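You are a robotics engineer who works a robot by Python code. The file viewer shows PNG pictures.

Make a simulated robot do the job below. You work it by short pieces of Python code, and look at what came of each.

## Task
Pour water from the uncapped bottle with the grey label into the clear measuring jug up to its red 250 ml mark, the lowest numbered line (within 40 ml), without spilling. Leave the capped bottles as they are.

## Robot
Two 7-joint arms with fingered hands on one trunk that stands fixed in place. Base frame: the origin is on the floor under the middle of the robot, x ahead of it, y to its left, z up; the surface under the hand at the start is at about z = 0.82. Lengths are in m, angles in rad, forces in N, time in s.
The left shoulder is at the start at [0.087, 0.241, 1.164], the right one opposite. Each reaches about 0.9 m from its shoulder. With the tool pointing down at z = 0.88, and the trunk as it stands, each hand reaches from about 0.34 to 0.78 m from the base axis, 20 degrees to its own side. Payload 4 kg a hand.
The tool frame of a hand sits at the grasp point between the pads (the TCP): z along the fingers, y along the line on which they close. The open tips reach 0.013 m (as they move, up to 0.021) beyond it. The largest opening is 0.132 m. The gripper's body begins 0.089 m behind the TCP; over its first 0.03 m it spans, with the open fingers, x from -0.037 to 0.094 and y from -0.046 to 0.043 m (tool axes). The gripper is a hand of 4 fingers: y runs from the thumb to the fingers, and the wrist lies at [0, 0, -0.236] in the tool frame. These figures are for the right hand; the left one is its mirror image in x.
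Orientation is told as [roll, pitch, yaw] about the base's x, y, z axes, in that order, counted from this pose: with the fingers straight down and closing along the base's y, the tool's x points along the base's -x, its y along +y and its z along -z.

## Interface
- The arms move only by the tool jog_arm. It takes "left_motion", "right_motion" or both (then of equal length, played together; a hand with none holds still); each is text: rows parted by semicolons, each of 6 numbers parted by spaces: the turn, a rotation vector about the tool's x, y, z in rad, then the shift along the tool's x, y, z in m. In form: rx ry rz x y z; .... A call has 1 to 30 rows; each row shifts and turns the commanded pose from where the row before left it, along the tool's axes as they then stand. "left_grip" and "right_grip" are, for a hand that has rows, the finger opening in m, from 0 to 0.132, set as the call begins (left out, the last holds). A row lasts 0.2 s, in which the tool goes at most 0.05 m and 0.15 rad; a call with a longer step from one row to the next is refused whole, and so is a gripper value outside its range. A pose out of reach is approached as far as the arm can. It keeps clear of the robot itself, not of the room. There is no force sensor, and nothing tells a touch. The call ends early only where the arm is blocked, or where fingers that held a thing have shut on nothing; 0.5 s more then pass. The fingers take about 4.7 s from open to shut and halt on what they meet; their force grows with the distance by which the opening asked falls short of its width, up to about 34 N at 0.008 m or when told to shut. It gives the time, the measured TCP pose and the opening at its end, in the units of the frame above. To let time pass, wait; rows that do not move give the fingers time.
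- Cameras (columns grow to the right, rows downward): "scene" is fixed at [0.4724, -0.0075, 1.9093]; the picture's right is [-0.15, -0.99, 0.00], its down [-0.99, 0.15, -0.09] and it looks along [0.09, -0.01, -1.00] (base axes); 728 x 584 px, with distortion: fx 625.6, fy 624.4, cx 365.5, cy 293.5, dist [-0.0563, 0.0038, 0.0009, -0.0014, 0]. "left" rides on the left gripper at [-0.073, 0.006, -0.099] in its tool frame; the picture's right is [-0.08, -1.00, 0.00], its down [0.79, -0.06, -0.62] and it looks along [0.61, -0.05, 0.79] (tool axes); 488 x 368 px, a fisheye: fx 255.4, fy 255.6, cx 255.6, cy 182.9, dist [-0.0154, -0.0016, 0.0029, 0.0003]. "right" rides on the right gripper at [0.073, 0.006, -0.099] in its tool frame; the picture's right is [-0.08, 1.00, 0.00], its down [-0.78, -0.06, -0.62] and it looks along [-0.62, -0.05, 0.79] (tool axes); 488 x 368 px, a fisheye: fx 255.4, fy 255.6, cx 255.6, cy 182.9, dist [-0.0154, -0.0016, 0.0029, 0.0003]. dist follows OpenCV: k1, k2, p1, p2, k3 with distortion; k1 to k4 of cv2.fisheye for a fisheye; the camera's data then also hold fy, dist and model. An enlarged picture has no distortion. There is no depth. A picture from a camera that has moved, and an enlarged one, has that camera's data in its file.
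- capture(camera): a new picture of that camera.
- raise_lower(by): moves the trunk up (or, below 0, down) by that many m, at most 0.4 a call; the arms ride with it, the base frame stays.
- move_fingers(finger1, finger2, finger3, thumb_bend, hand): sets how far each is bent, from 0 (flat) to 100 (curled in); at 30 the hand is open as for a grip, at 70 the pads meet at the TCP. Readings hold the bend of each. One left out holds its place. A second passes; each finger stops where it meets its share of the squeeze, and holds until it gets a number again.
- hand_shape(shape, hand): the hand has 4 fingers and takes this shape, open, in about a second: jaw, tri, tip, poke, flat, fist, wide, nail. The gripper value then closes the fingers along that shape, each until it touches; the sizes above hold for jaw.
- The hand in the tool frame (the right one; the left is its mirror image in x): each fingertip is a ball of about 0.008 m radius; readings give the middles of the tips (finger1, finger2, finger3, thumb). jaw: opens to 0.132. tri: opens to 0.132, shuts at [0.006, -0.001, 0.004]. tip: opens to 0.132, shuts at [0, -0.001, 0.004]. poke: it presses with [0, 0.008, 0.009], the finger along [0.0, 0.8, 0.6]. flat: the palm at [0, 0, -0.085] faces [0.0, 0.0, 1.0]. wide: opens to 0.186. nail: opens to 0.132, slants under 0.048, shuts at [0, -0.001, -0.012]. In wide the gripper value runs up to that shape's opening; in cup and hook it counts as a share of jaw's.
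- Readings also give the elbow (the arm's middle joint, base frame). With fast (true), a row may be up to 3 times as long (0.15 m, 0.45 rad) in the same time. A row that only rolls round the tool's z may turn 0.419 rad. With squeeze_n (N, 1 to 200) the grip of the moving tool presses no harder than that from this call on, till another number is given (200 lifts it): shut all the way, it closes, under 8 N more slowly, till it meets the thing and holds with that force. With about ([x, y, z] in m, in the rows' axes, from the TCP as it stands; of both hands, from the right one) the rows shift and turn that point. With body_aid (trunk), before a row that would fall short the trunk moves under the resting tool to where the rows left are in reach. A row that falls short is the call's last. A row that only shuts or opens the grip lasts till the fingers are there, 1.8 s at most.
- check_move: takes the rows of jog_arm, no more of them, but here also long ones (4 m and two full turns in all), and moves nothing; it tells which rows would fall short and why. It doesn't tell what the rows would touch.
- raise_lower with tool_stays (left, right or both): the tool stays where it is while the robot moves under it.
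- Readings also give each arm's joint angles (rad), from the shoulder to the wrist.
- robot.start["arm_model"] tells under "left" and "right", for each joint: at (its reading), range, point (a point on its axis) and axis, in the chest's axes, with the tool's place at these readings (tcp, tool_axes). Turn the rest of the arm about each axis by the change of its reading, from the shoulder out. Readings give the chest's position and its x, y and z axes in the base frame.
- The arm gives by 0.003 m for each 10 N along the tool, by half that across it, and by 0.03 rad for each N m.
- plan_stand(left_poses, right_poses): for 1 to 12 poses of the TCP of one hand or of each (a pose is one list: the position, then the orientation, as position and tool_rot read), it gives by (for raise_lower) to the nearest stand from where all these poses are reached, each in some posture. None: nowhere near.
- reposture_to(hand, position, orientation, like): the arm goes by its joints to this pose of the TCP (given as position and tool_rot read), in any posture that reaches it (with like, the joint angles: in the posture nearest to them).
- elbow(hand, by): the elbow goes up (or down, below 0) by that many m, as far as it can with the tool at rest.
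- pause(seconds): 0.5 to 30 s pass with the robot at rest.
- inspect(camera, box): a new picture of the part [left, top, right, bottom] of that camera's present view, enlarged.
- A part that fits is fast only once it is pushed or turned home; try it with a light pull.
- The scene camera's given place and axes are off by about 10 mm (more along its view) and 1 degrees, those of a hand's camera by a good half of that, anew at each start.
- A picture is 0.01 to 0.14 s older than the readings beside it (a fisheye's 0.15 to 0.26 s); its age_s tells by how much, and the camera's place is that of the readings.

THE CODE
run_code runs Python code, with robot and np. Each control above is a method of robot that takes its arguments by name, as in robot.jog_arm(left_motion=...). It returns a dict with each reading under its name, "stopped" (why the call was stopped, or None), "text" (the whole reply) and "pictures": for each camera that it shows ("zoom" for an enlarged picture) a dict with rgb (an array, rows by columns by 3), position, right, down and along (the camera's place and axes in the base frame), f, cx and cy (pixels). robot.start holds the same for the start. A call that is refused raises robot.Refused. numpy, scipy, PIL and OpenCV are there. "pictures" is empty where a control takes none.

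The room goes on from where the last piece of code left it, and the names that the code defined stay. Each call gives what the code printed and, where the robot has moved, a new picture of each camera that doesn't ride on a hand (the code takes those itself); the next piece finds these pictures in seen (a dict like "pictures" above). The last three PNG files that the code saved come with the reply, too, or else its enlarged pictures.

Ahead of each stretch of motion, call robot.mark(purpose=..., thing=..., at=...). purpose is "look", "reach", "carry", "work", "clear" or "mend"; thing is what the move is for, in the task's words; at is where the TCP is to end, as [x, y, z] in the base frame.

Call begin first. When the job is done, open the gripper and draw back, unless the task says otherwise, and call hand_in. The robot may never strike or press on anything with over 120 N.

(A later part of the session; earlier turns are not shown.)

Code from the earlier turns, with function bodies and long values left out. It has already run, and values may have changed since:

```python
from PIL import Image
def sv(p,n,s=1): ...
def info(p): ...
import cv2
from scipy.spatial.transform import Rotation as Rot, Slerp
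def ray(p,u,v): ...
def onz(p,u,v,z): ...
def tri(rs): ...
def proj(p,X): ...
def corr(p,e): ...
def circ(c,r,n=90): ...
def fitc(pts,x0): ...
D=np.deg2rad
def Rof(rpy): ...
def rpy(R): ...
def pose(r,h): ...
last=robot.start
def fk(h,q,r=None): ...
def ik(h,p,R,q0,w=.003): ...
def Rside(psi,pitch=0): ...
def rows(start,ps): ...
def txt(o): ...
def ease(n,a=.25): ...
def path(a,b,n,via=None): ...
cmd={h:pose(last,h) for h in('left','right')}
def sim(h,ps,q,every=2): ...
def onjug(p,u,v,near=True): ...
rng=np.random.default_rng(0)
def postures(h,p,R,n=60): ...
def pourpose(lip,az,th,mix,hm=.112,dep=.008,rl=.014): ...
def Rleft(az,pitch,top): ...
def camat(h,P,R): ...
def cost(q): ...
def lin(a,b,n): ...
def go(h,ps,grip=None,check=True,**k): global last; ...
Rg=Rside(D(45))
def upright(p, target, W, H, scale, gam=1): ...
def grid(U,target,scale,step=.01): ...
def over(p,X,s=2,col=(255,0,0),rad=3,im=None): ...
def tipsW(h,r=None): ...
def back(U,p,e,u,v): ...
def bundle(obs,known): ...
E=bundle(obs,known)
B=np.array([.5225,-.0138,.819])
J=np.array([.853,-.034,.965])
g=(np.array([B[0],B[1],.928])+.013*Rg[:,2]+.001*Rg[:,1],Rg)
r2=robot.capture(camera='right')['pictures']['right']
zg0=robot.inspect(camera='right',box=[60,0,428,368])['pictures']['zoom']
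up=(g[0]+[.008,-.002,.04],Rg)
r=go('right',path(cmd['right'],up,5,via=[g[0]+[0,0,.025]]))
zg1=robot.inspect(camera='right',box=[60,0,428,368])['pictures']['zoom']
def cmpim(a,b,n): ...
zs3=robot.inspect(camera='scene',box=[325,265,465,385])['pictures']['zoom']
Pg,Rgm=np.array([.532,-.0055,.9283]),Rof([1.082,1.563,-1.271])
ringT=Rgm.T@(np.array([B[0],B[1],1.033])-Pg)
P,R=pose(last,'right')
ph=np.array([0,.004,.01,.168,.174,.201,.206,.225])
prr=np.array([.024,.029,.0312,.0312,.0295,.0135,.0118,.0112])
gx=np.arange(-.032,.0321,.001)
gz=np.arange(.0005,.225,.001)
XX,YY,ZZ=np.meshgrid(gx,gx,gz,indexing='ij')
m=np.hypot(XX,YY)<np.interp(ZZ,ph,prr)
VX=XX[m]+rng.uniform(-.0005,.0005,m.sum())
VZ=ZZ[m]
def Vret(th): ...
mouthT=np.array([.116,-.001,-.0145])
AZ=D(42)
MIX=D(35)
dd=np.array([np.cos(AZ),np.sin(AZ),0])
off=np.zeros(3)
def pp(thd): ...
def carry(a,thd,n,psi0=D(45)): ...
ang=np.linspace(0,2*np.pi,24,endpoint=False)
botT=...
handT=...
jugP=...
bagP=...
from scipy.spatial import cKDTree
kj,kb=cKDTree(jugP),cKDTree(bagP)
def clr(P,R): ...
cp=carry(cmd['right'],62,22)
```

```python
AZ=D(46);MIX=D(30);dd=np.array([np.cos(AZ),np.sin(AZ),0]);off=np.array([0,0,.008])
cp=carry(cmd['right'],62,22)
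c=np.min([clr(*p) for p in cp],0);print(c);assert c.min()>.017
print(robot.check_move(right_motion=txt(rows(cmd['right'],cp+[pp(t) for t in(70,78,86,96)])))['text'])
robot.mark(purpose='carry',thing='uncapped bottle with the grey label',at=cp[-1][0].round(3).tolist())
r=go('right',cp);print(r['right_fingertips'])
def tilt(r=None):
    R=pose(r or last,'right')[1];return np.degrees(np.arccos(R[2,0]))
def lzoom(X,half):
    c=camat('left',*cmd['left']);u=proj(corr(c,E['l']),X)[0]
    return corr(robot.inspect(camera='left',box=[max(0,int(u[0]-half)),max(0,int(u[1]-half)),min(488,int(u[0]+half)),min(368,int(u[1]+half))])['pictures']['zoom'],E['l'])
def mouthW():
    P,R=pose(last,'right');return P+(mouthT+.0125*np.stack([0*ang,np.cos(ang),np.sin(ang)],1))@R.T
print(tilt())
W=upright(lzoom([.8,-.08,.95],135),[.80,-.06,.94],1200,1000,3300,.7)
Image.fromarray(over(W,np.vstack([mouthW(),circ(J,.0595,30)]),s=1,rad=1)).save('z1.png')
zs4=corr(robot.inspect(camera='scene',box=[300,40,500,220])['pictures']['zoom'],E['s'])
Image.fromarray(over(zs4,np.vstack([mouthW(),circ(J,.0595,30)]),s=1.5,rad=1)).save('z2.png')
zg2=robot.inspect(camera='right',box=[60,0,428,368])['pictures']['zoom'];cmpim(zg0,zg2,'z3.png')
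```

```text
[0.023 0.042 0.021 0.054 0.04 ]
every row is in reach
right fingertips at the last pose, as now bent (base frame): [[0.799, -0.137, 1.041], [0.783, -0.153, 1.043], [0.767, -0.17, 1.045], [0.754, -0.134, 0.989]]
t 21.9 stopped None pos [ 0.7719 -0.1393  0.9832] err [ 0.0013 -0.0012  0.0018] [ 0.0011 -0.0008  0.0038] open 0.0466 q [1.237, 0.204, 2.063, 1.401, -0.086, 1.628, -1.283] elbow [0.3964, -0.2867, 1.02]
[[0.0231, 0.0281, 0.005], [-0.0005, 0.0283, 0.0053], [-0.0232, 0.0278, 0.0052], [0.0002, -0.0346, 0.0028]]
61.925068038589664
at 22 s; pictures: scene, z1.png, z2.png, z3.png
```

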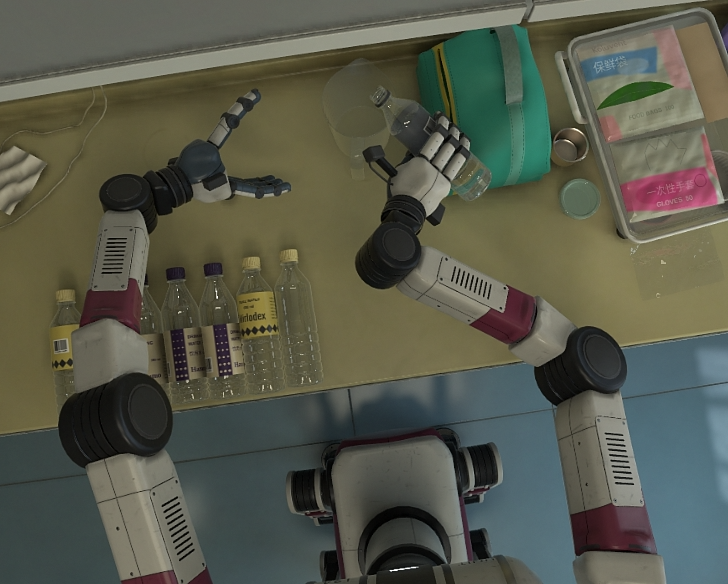

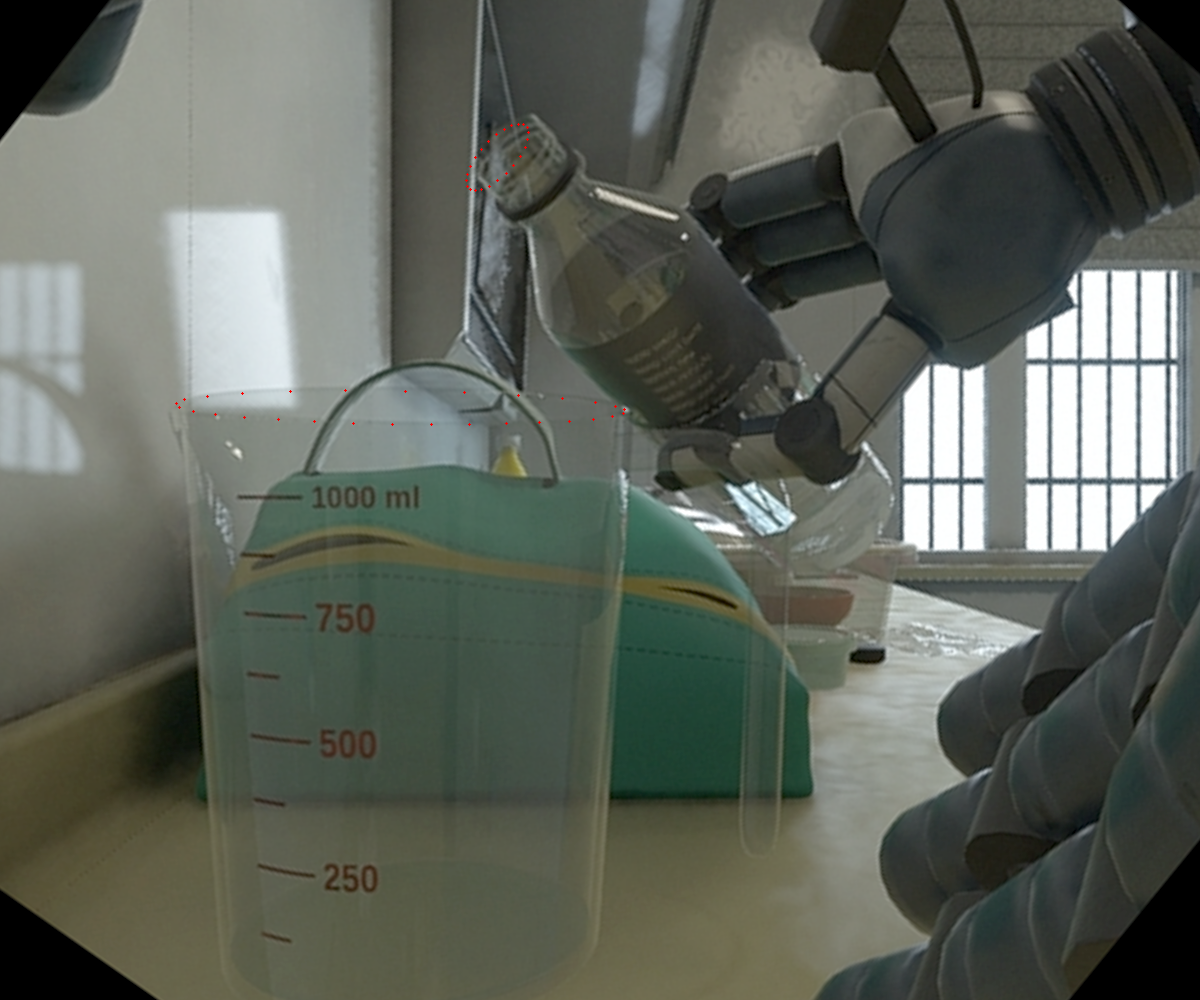

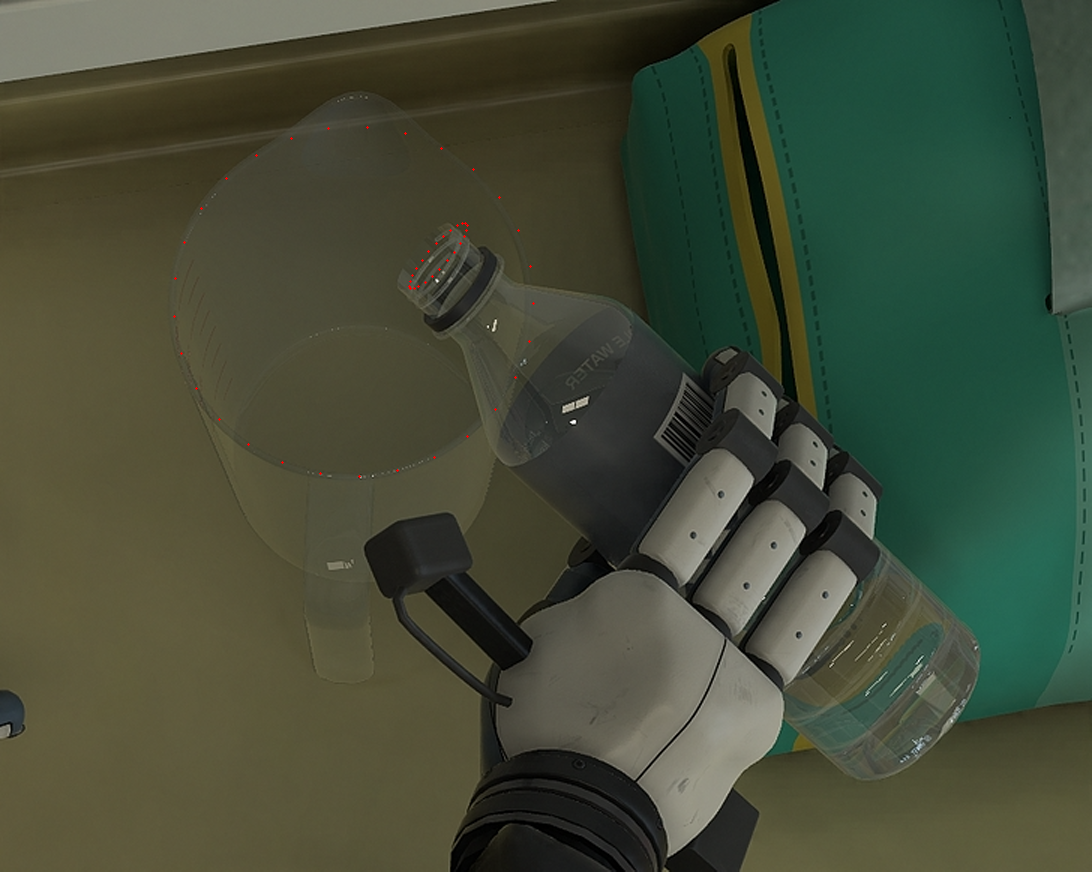

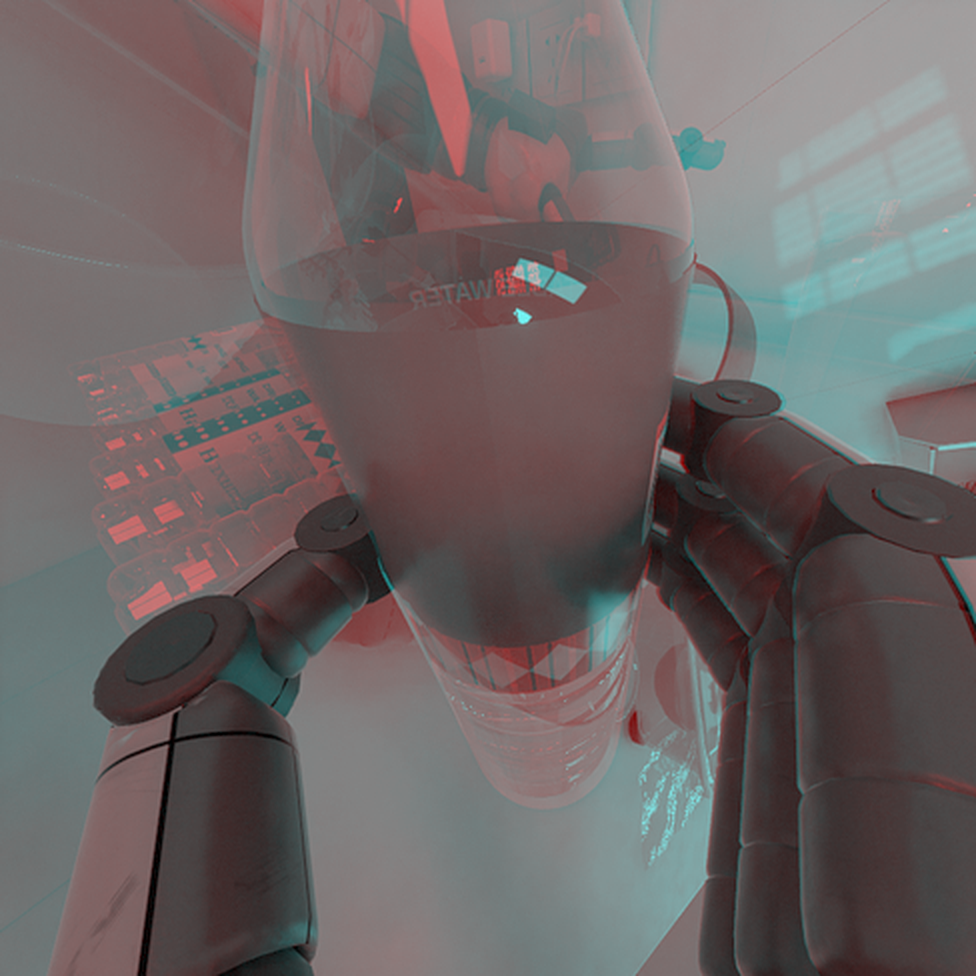

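```python
P,R=pose(last,'right');sh=P+R@(mouthT+[-.05,0,0])
zz=lzoom(sh,50);W2=upright(zz,sh,1000,1000,8000,.65);sv(W2,'z1.png')
zs5=corr(robot.inspect(camera='scene',box=[355,75,445,150])['pictures']['zoom'],E['s']);sv(dict(rgb=(255*(zs5['rgb']/255)**.7).astype(np.uint8)),'z2.png',1.5)
sv(dict(rgb=(255*(zg2['rgb']/255)**.7).astype(np.uint8)),'z3.png',2)
print(tri([ray(W,505,151),ray(zs4,425/1.5,256/1.5)]),P+R@mouthT)
def hitbottle(p,u,v,P,R):
    o,d=ray(p,u,v);t=np.linspace(0.02,1.2,23600);X=o+t[:,None]*d;L=(X-P)@R-mouthT;h=L[:,0]+.225
    i=np.where((np.hypot(L[:,1],L[:,2])<np.interp(h,ph,prr))&(h>0)&(h<.225))[0]
    return (X[i[0]],X[i[-1]]) if len(i) else None
print(hitbottle(W,560,345,P,R),hitbottle(W,600,348,P,R))
def Vlevel(z,P,R):
    th=np.arccos(R[2,0]);return (((P+R@mouthT)[2]+(VZ-.225)*np.cos(th)-VX*np.sin(th))<z).sum()*1e-3
print([(z,round(Vlevel(z,P,R))) for z in(.99,.995,1.0,1.005,1.01)])
```

```text
(array([ 0.8296, -0.055 ,  1.0446]), [0.0014, 0.0014]) [ 0.8312 -0.0585  1.0434]
(array([ 0.813 , -0.0896,  0.9911]), array([ 0.8136, -0.1124,  0.9943])) (array([ 0.7998, -0.0807,  0.9889]), array([ 0.7991, -0.1367,  0.9967]))
[(0.99, 336), (0.995, 369), (1.0, 400), (1.005, 429), (1.01, 457)]
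at 22 s; pictures: z1.png, z2.png, z3.png
```

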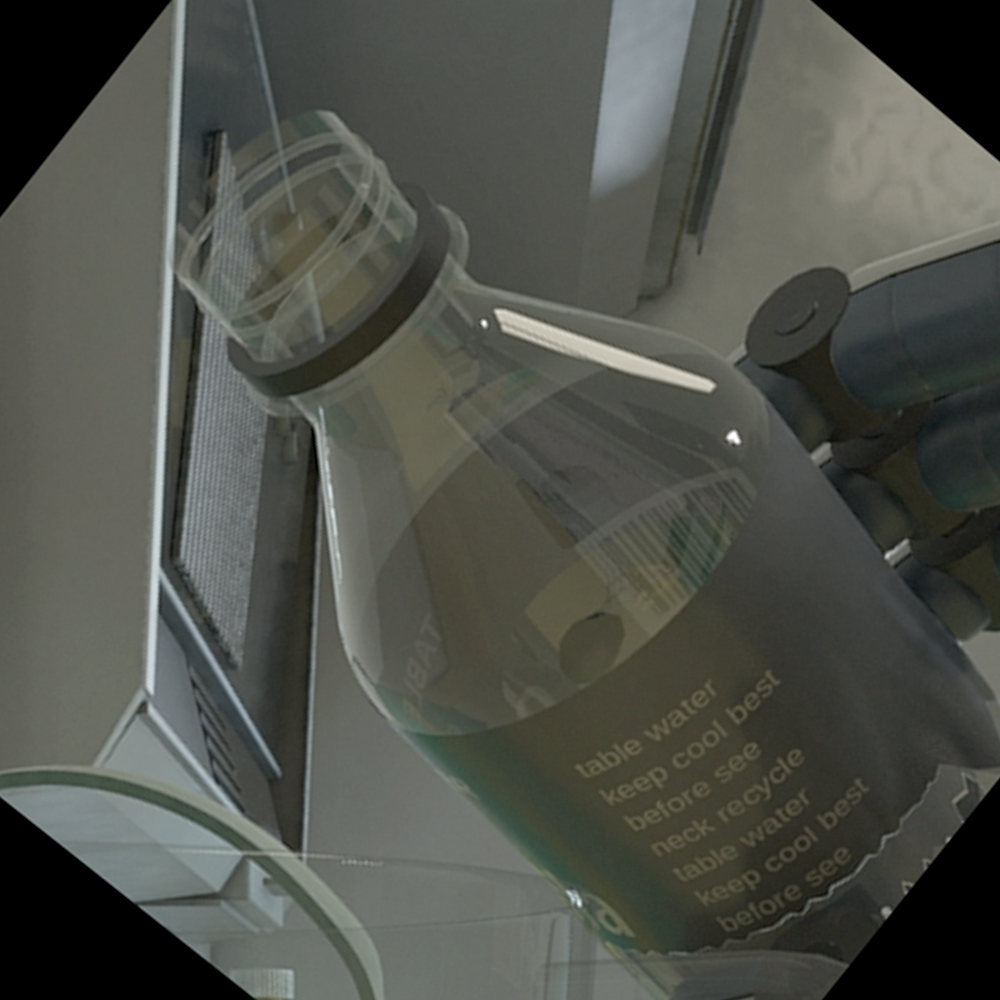

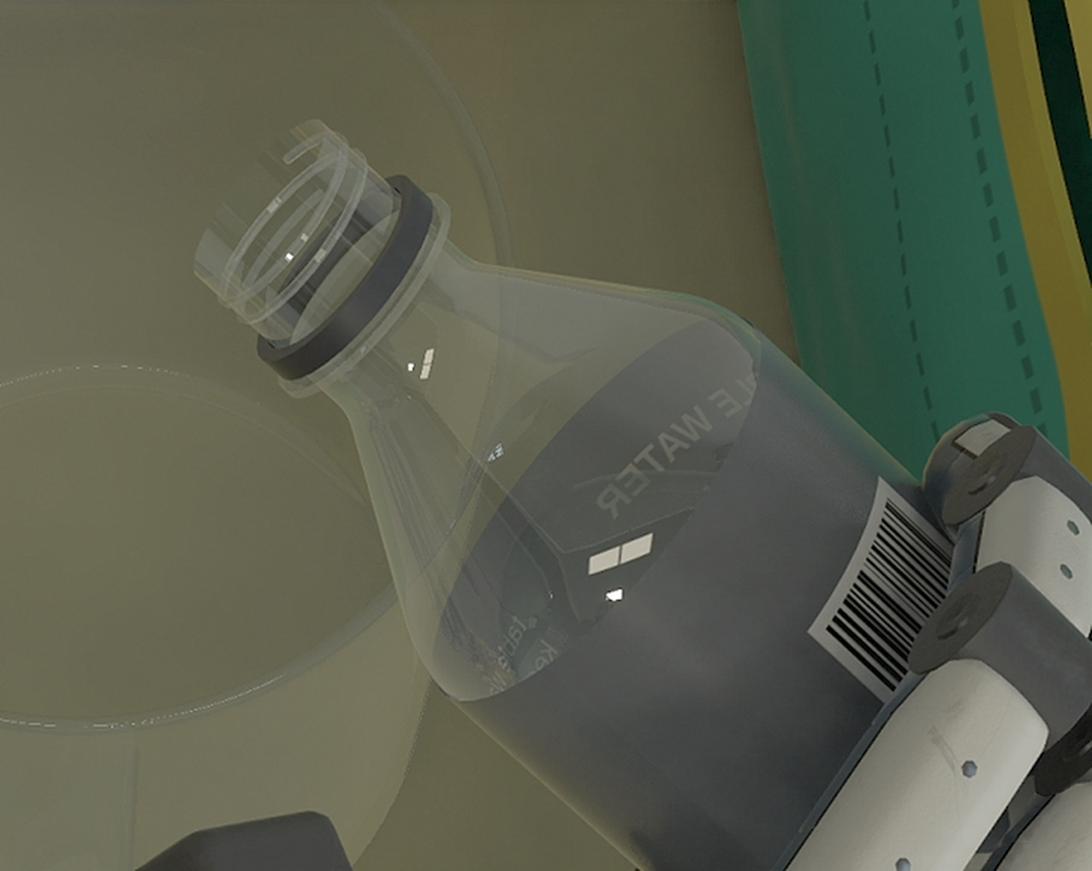

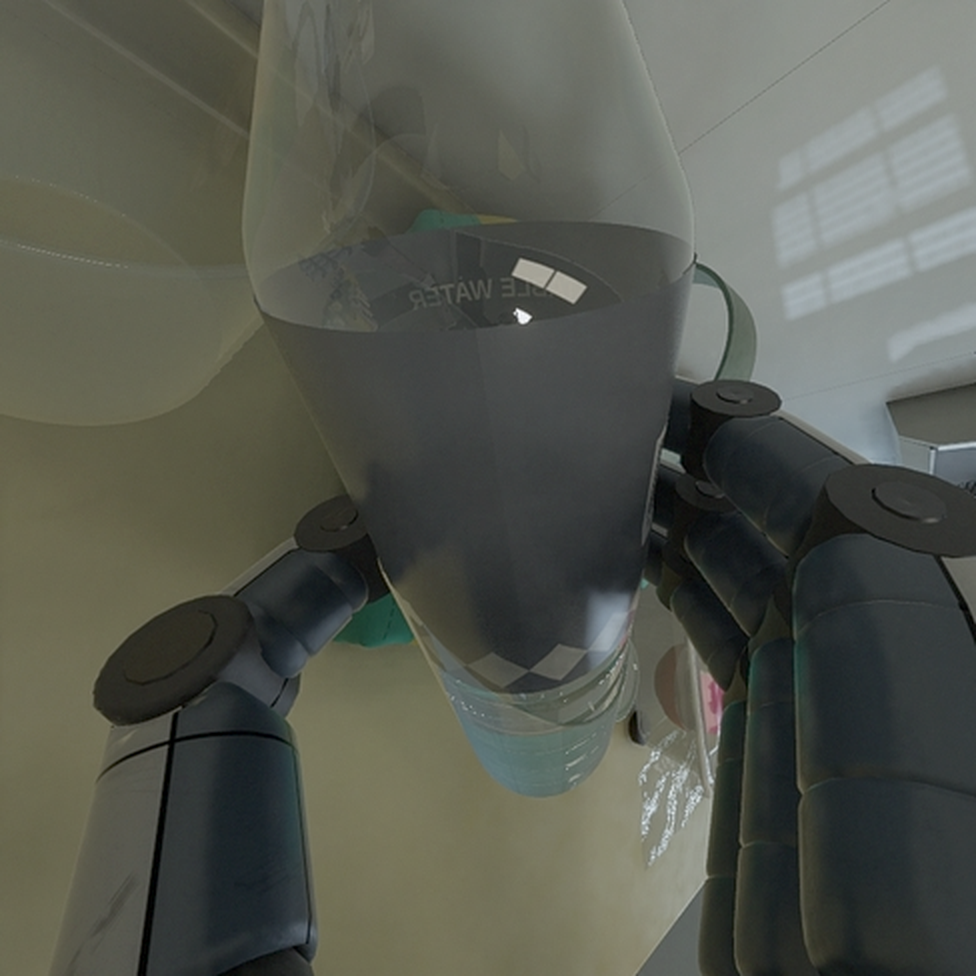

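```python
tp=tri([ray(zs5,560/1.5,552/1.5),ray(corr(zg2,E['r']),456/2,232/2)]);print(tp,Vlevel(tp[0][2],P,R),hitbottle(zs5,560/1.5,552/1.5,P,R))
def blend(a,b,s): return (a[0]*(1-s)+b[0]*s,b[1])
old=lambda t,f=pp:f(t)
ths=[63,65,67.5,70,72.5,75,77,79,80.5,82,83,84,84.7,85.4,86,86.5,87,87.4,87.7,88]
A=[pp(t) for t in ths]
mouthT=np.array([.116,-.002,-.018]);off=np.array([0,0,-.002])+.002*dd
ps=[blend(a,pp(t),min(1,(t-62)/18)) for a,t in zip(A,ths)]
c=np.min([clr(*p) for p in ps],0);print(c);assert c.min()>.011
robot.mark(purpose='work',thing='pour water into the measuring jug',at=pp(94)[0].round(3).tolist())
r=go('right',ps);print(tilt())
def look(n='z1.png'):
    global W
    W=upright(lzoom([.84,-.04,.92],112),[.84,-.04,.92],1000,1100,4200,.7);sv(W,n)
look()
def level(n='z2.png'):
    global WL
    WL=upright(lzoom([J[0],J[1]+.02,.845],58),[J[0],J[1],.84],1200,800,9000,.65);sv(WL,n)
level()
zs4=corr(robot.inspect(camera='scene',box=[300,40,500,220])['pictures']['zoom'],E['s']);sv(zs4,'z3.png',1.5)
```

```text
(array([ 0.7893, -0.0878,  1.0197]), [0.0003, 0.0003]) 504.266 (array([ 0.7817, -0.086 ,  1.0405]), array([ 0.8018, -0.0914,  0.9846]))
[0.011 0.043 0.023 0.047 0.094]
Traceback (most recent call last):
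  File "code20", line 8, in <module>
    c=np.min([clr(*p) for p in ps],0);print(c);assert c.min()>.011
                                                      ^^^^^^^^^^^^
AssertionError
at 22 s; pictures: none, as the robot has not moved
```

```python
ths=[63,65,67.5,70,72.5,75,77,79,80.5,82,83,84,84.7,85.3,85.7,86]
mouthT=np.array([.116,-.001,-.0145]);off=np.array([0,0,.008]);A=[pp(t) for t in ths]
mouthT=np.array([.116,-.002,-.018]);off=np.array([0,0,0.])+.002*dd
ps=[blend(a,pp(t),min(1,(t-62)/18)) for a,t in zip(A,ths)]
c=np.min([clr(*p) for p in ps],0);print(c);assert c.min()>.011
robot.mark(purpose='work',thing='pour water into the measuring jug',at=pp(94)[0].round(3).tolist())
r=go('right',ps);print(tilt())
def look(n='z1.png'):
    global W
    W=upright(lzoom([.84,-.04,.92],112),[.84,-.04,.92],1000,1100,4200,.7);sv(W,n)
look()
def level(n='z2.png'):
    global WL
    WL=upright(lzoom([J[0],J[1]+.02,.845],58),[J[0],J[1],.84],1200,800,9000,.65);sv(WL,n)
level()
zs4=corr(robot.inspect(camera='scene',box=[315,55,455,175])['pictures']['zoom'],E['s']);sv(dict(rgb=(255*(zs4['rgb']/255)**.7).astype(np.uint8)),'z3.png',1.5)
```

```text
[0.013 0.043 0.023 0.049 0.094]
t 25.5 stopped None pos [ 0.771  -0.1431  0.9951] err [0.0006 0.0003 0.0004] [-0.0012  0.0014  0.0038] open 0.0466 q [1.375, 0.103, 1.995, 1.187, 0.03, 1.773, -1.618] elbow [0.4159, -0.2495, 1.0619]
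86.1038869931104
at 27 s; pictures: scene, z1.png, z2.png, z3.png
```

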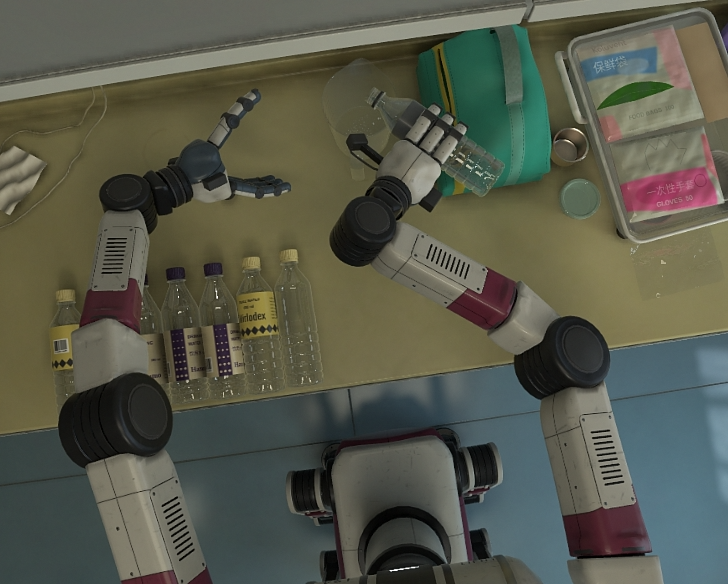

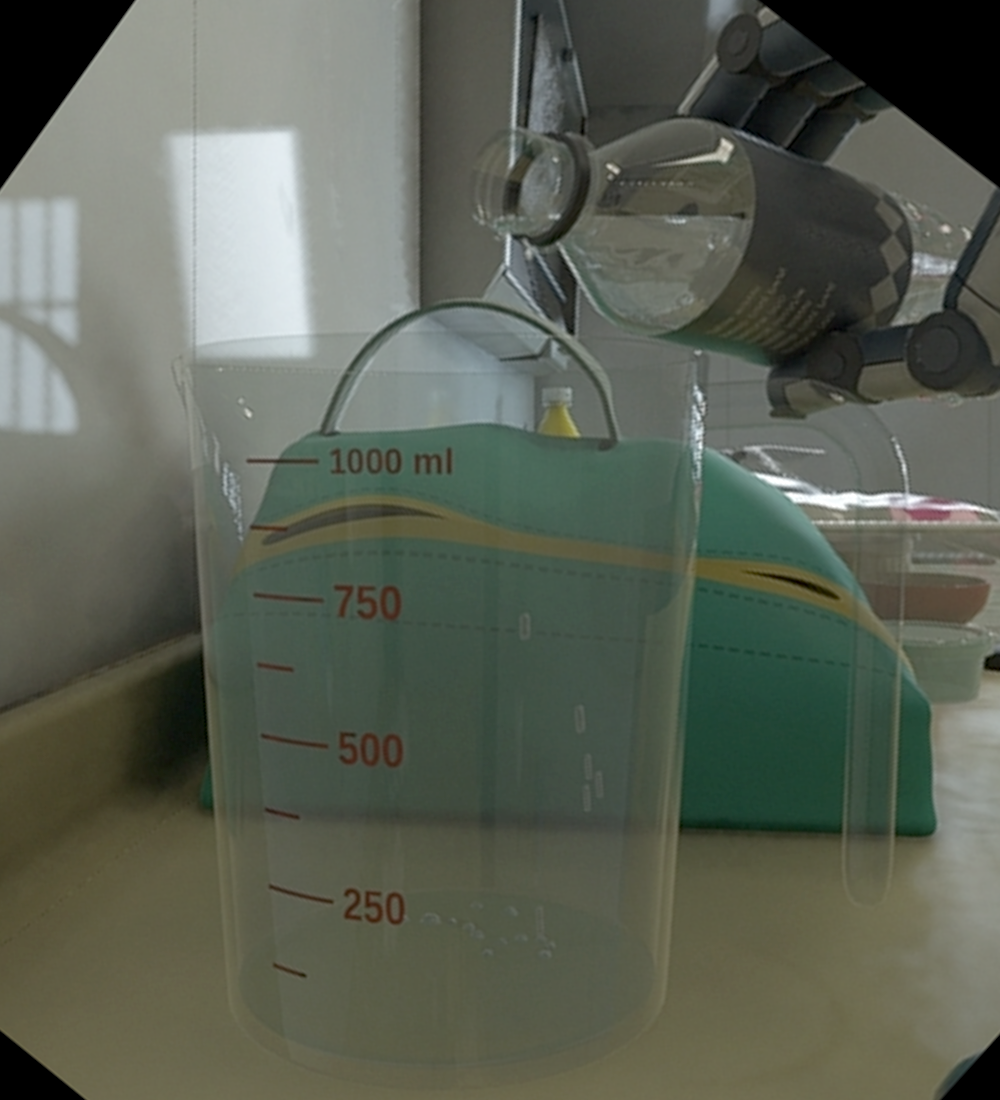

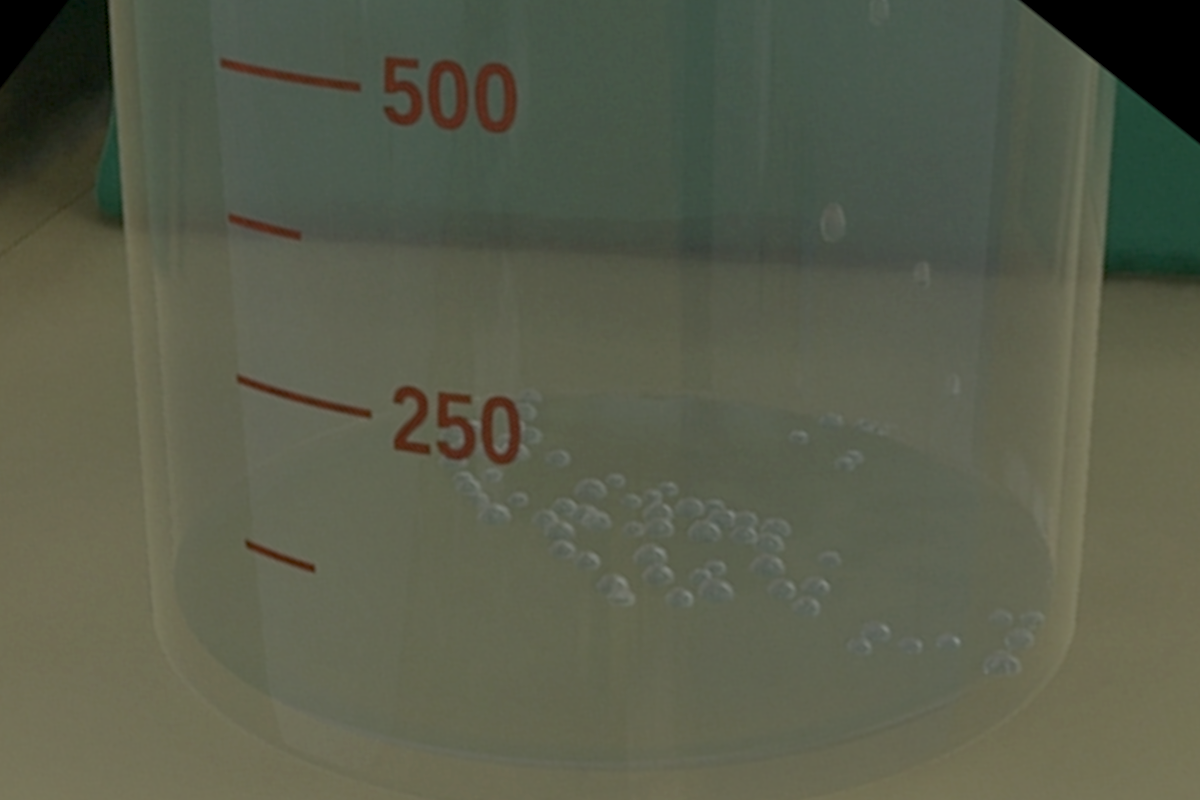

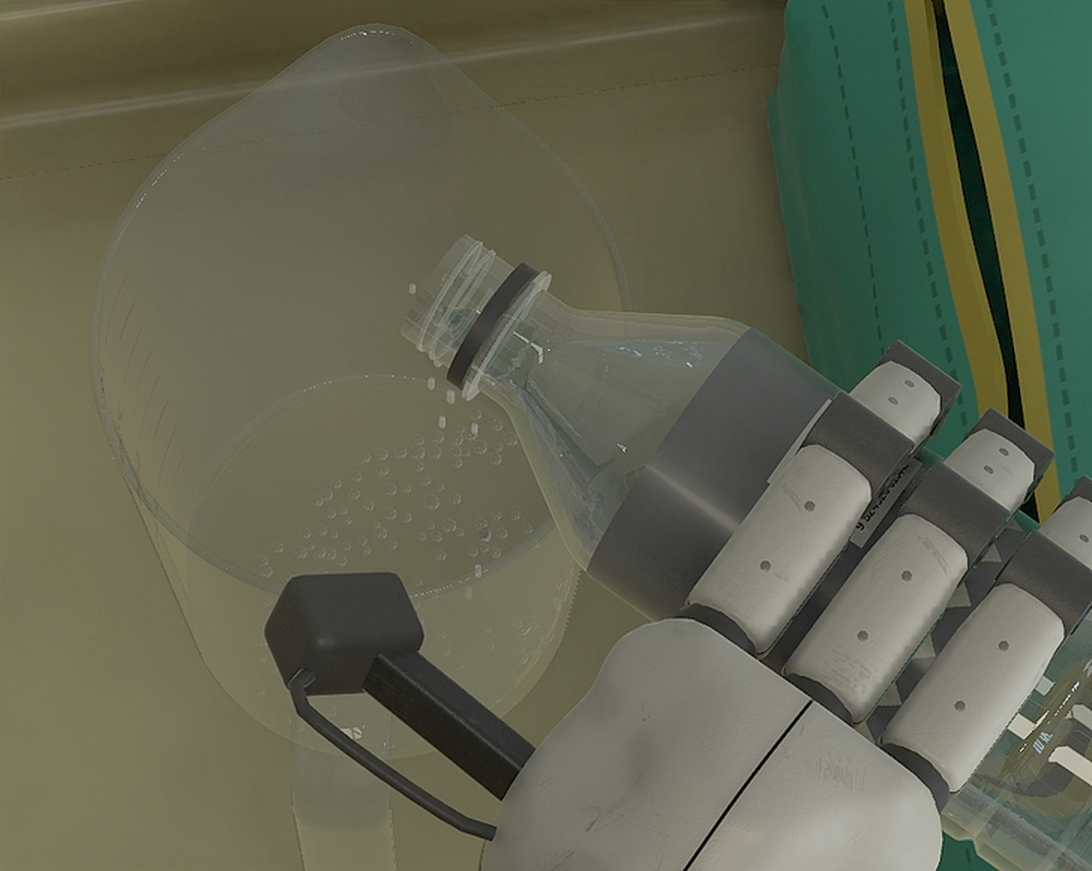

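```python
ths=[86.6,87.6,88.6,89.5,90.2,90.7,91]
A=[pp(t) for t in ths];off=np.array([0,0,.002])+.014*dd
ps=[blend(a,pp(t),s) for a,t,s in zip(A,ths,[.2,.5,.8,1,1,1,1])]
r=go('right',ps,check=False);print(tilt())
look();level()
def top(n='z3.png'):
    global zs4
    zs4=corr(robot.inspect(camera='scene',box=[315,55,455,175])['pictures']['zoom'],E['s']);sv(dict(rgb=(255*(zs4['rgb']/255)**.7).astype(np.uint8)),n,1.5)
top()
```

```text
t 32.4 stopped None pos [ 0.7793 -0.1349  1.005 ] err [ 0.0004 -0.0003  0.0007] [-0.0009 -0.0016  0.0008] open 0.0466 q [1.431, 0.031, 1.974, 1.049, 0.054, 1.768, -1.688] elbow [0.4193, -0.2228, 1.0795]
90.9740282517224
at 34 s; pictures: scene, z1.png, z2.png, z3.png
```

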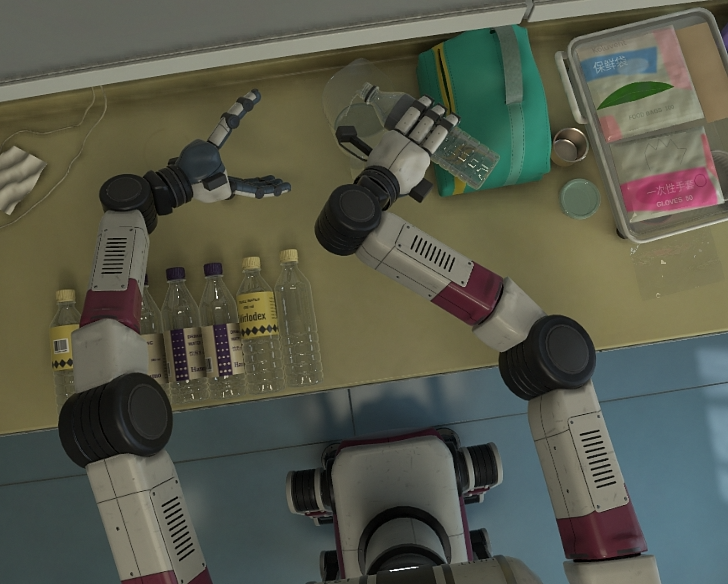

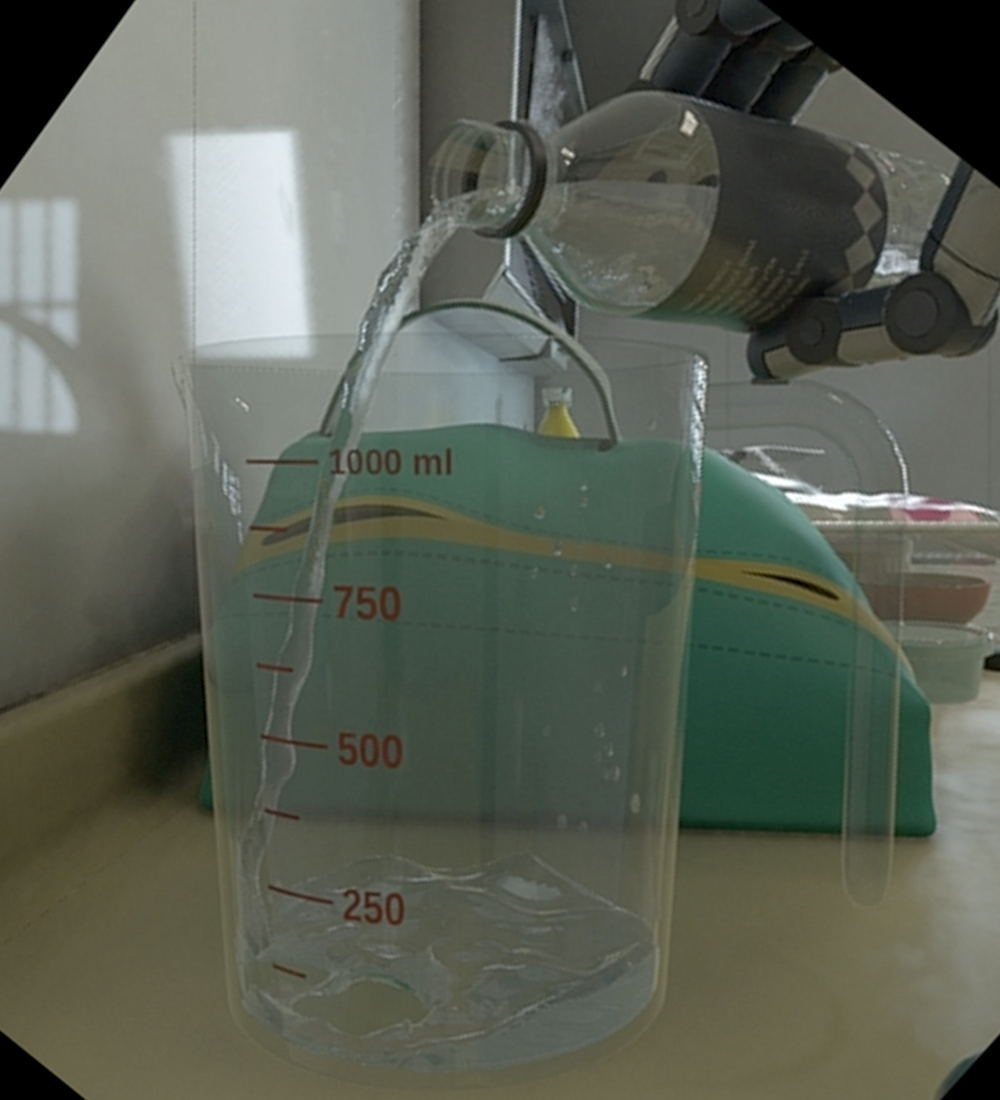

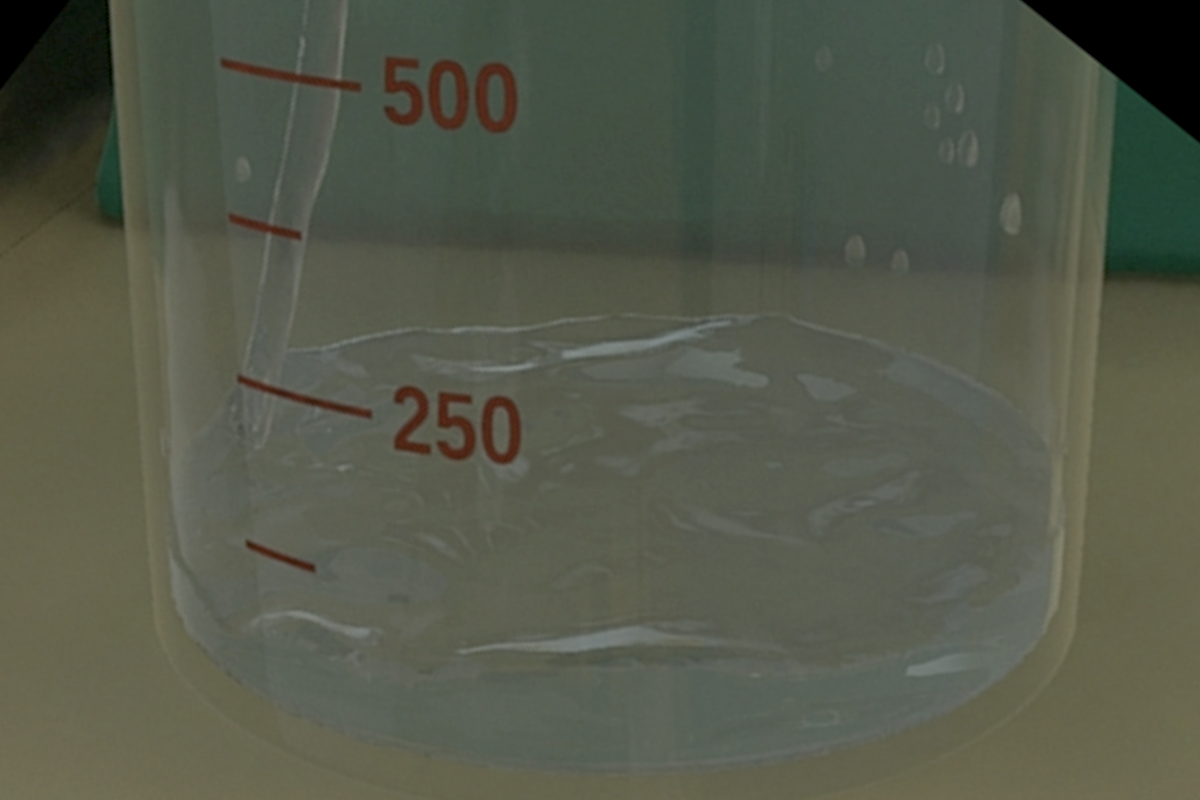

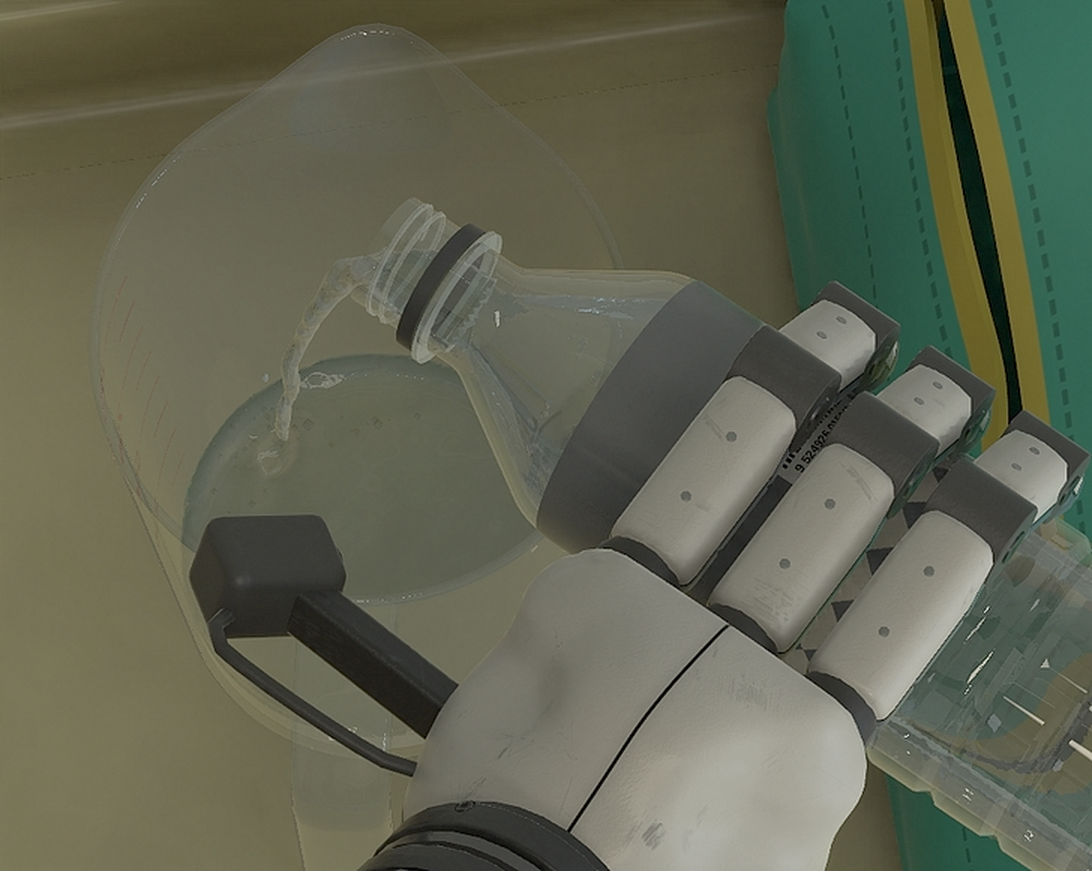

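```python
look();level()
```

```text
at 39 s; pictures: z1.png, z2.png
```

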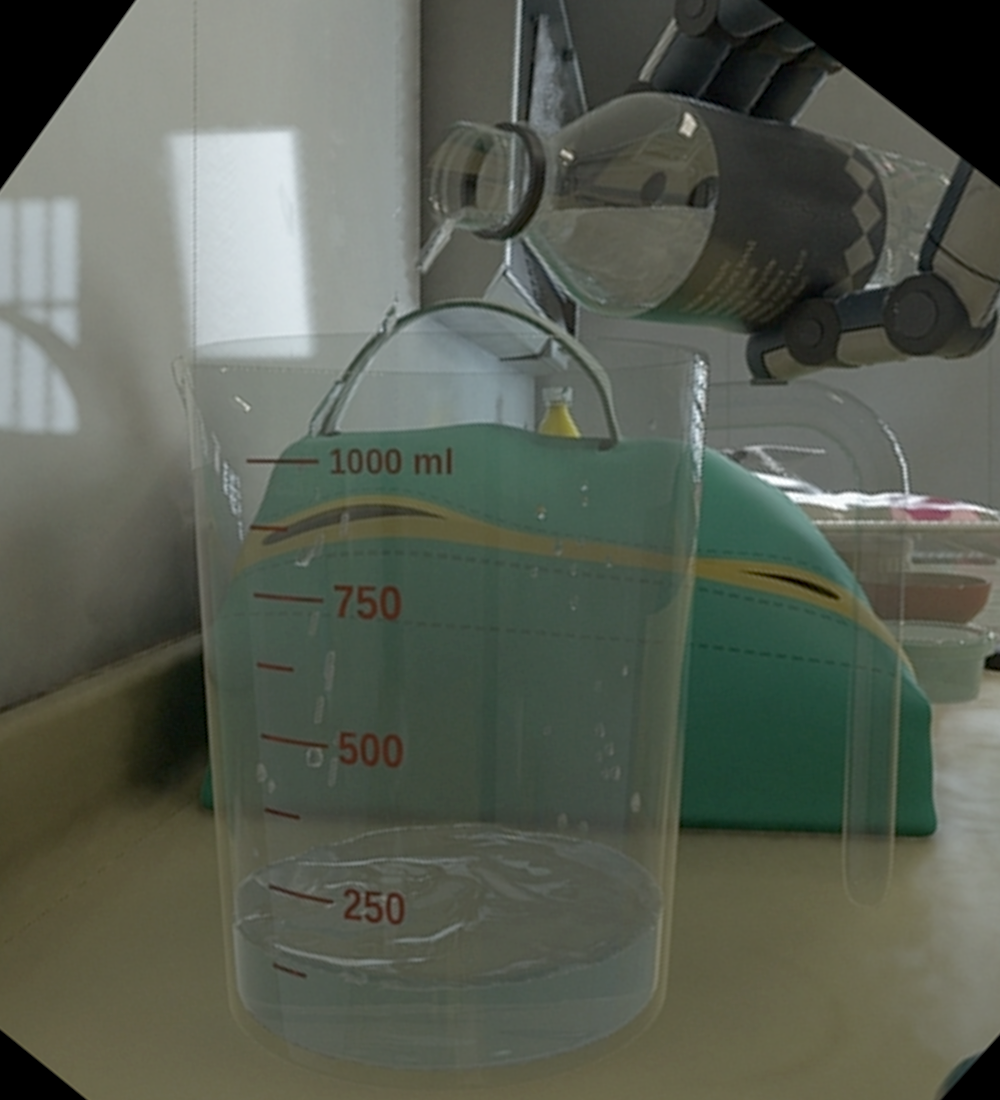

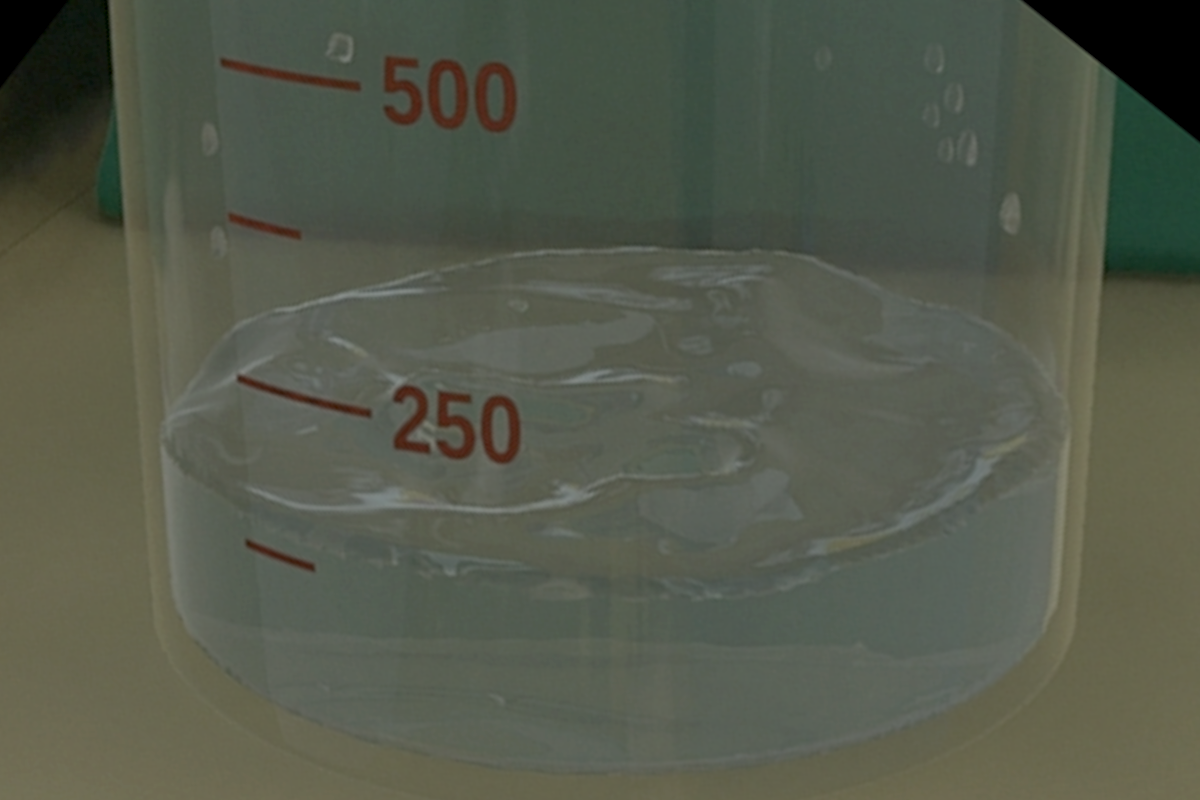

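```python
ths=[91.5,92.3,93.1,93.7,94]
A=[pp(t) for t in ths];off=np.array([0,0,0.])+.011*dd
ps=[blend(a,pp(t),s) for a,t,s in zip(A,ths,[.2,.45,.7,.9,1])]
r=go('right',ps,check=False);print(tilt())
look();level()
```

```text
t 43.6 stopped None pos [ 0.7785 -0.1365  1.0081] err [ 0.0013 -0.0001  0.0008] [-0.0035 -0.0019  0.003 ] open 0.0464 q [1.449, 0.019, 1.957, 1.018, 0.068, 1.782, -1.731] elbow [0.4206, -0.2167, 1.082]
94.06800034542886
at 45 s; pictures: scene, z1.png, z2.png
```

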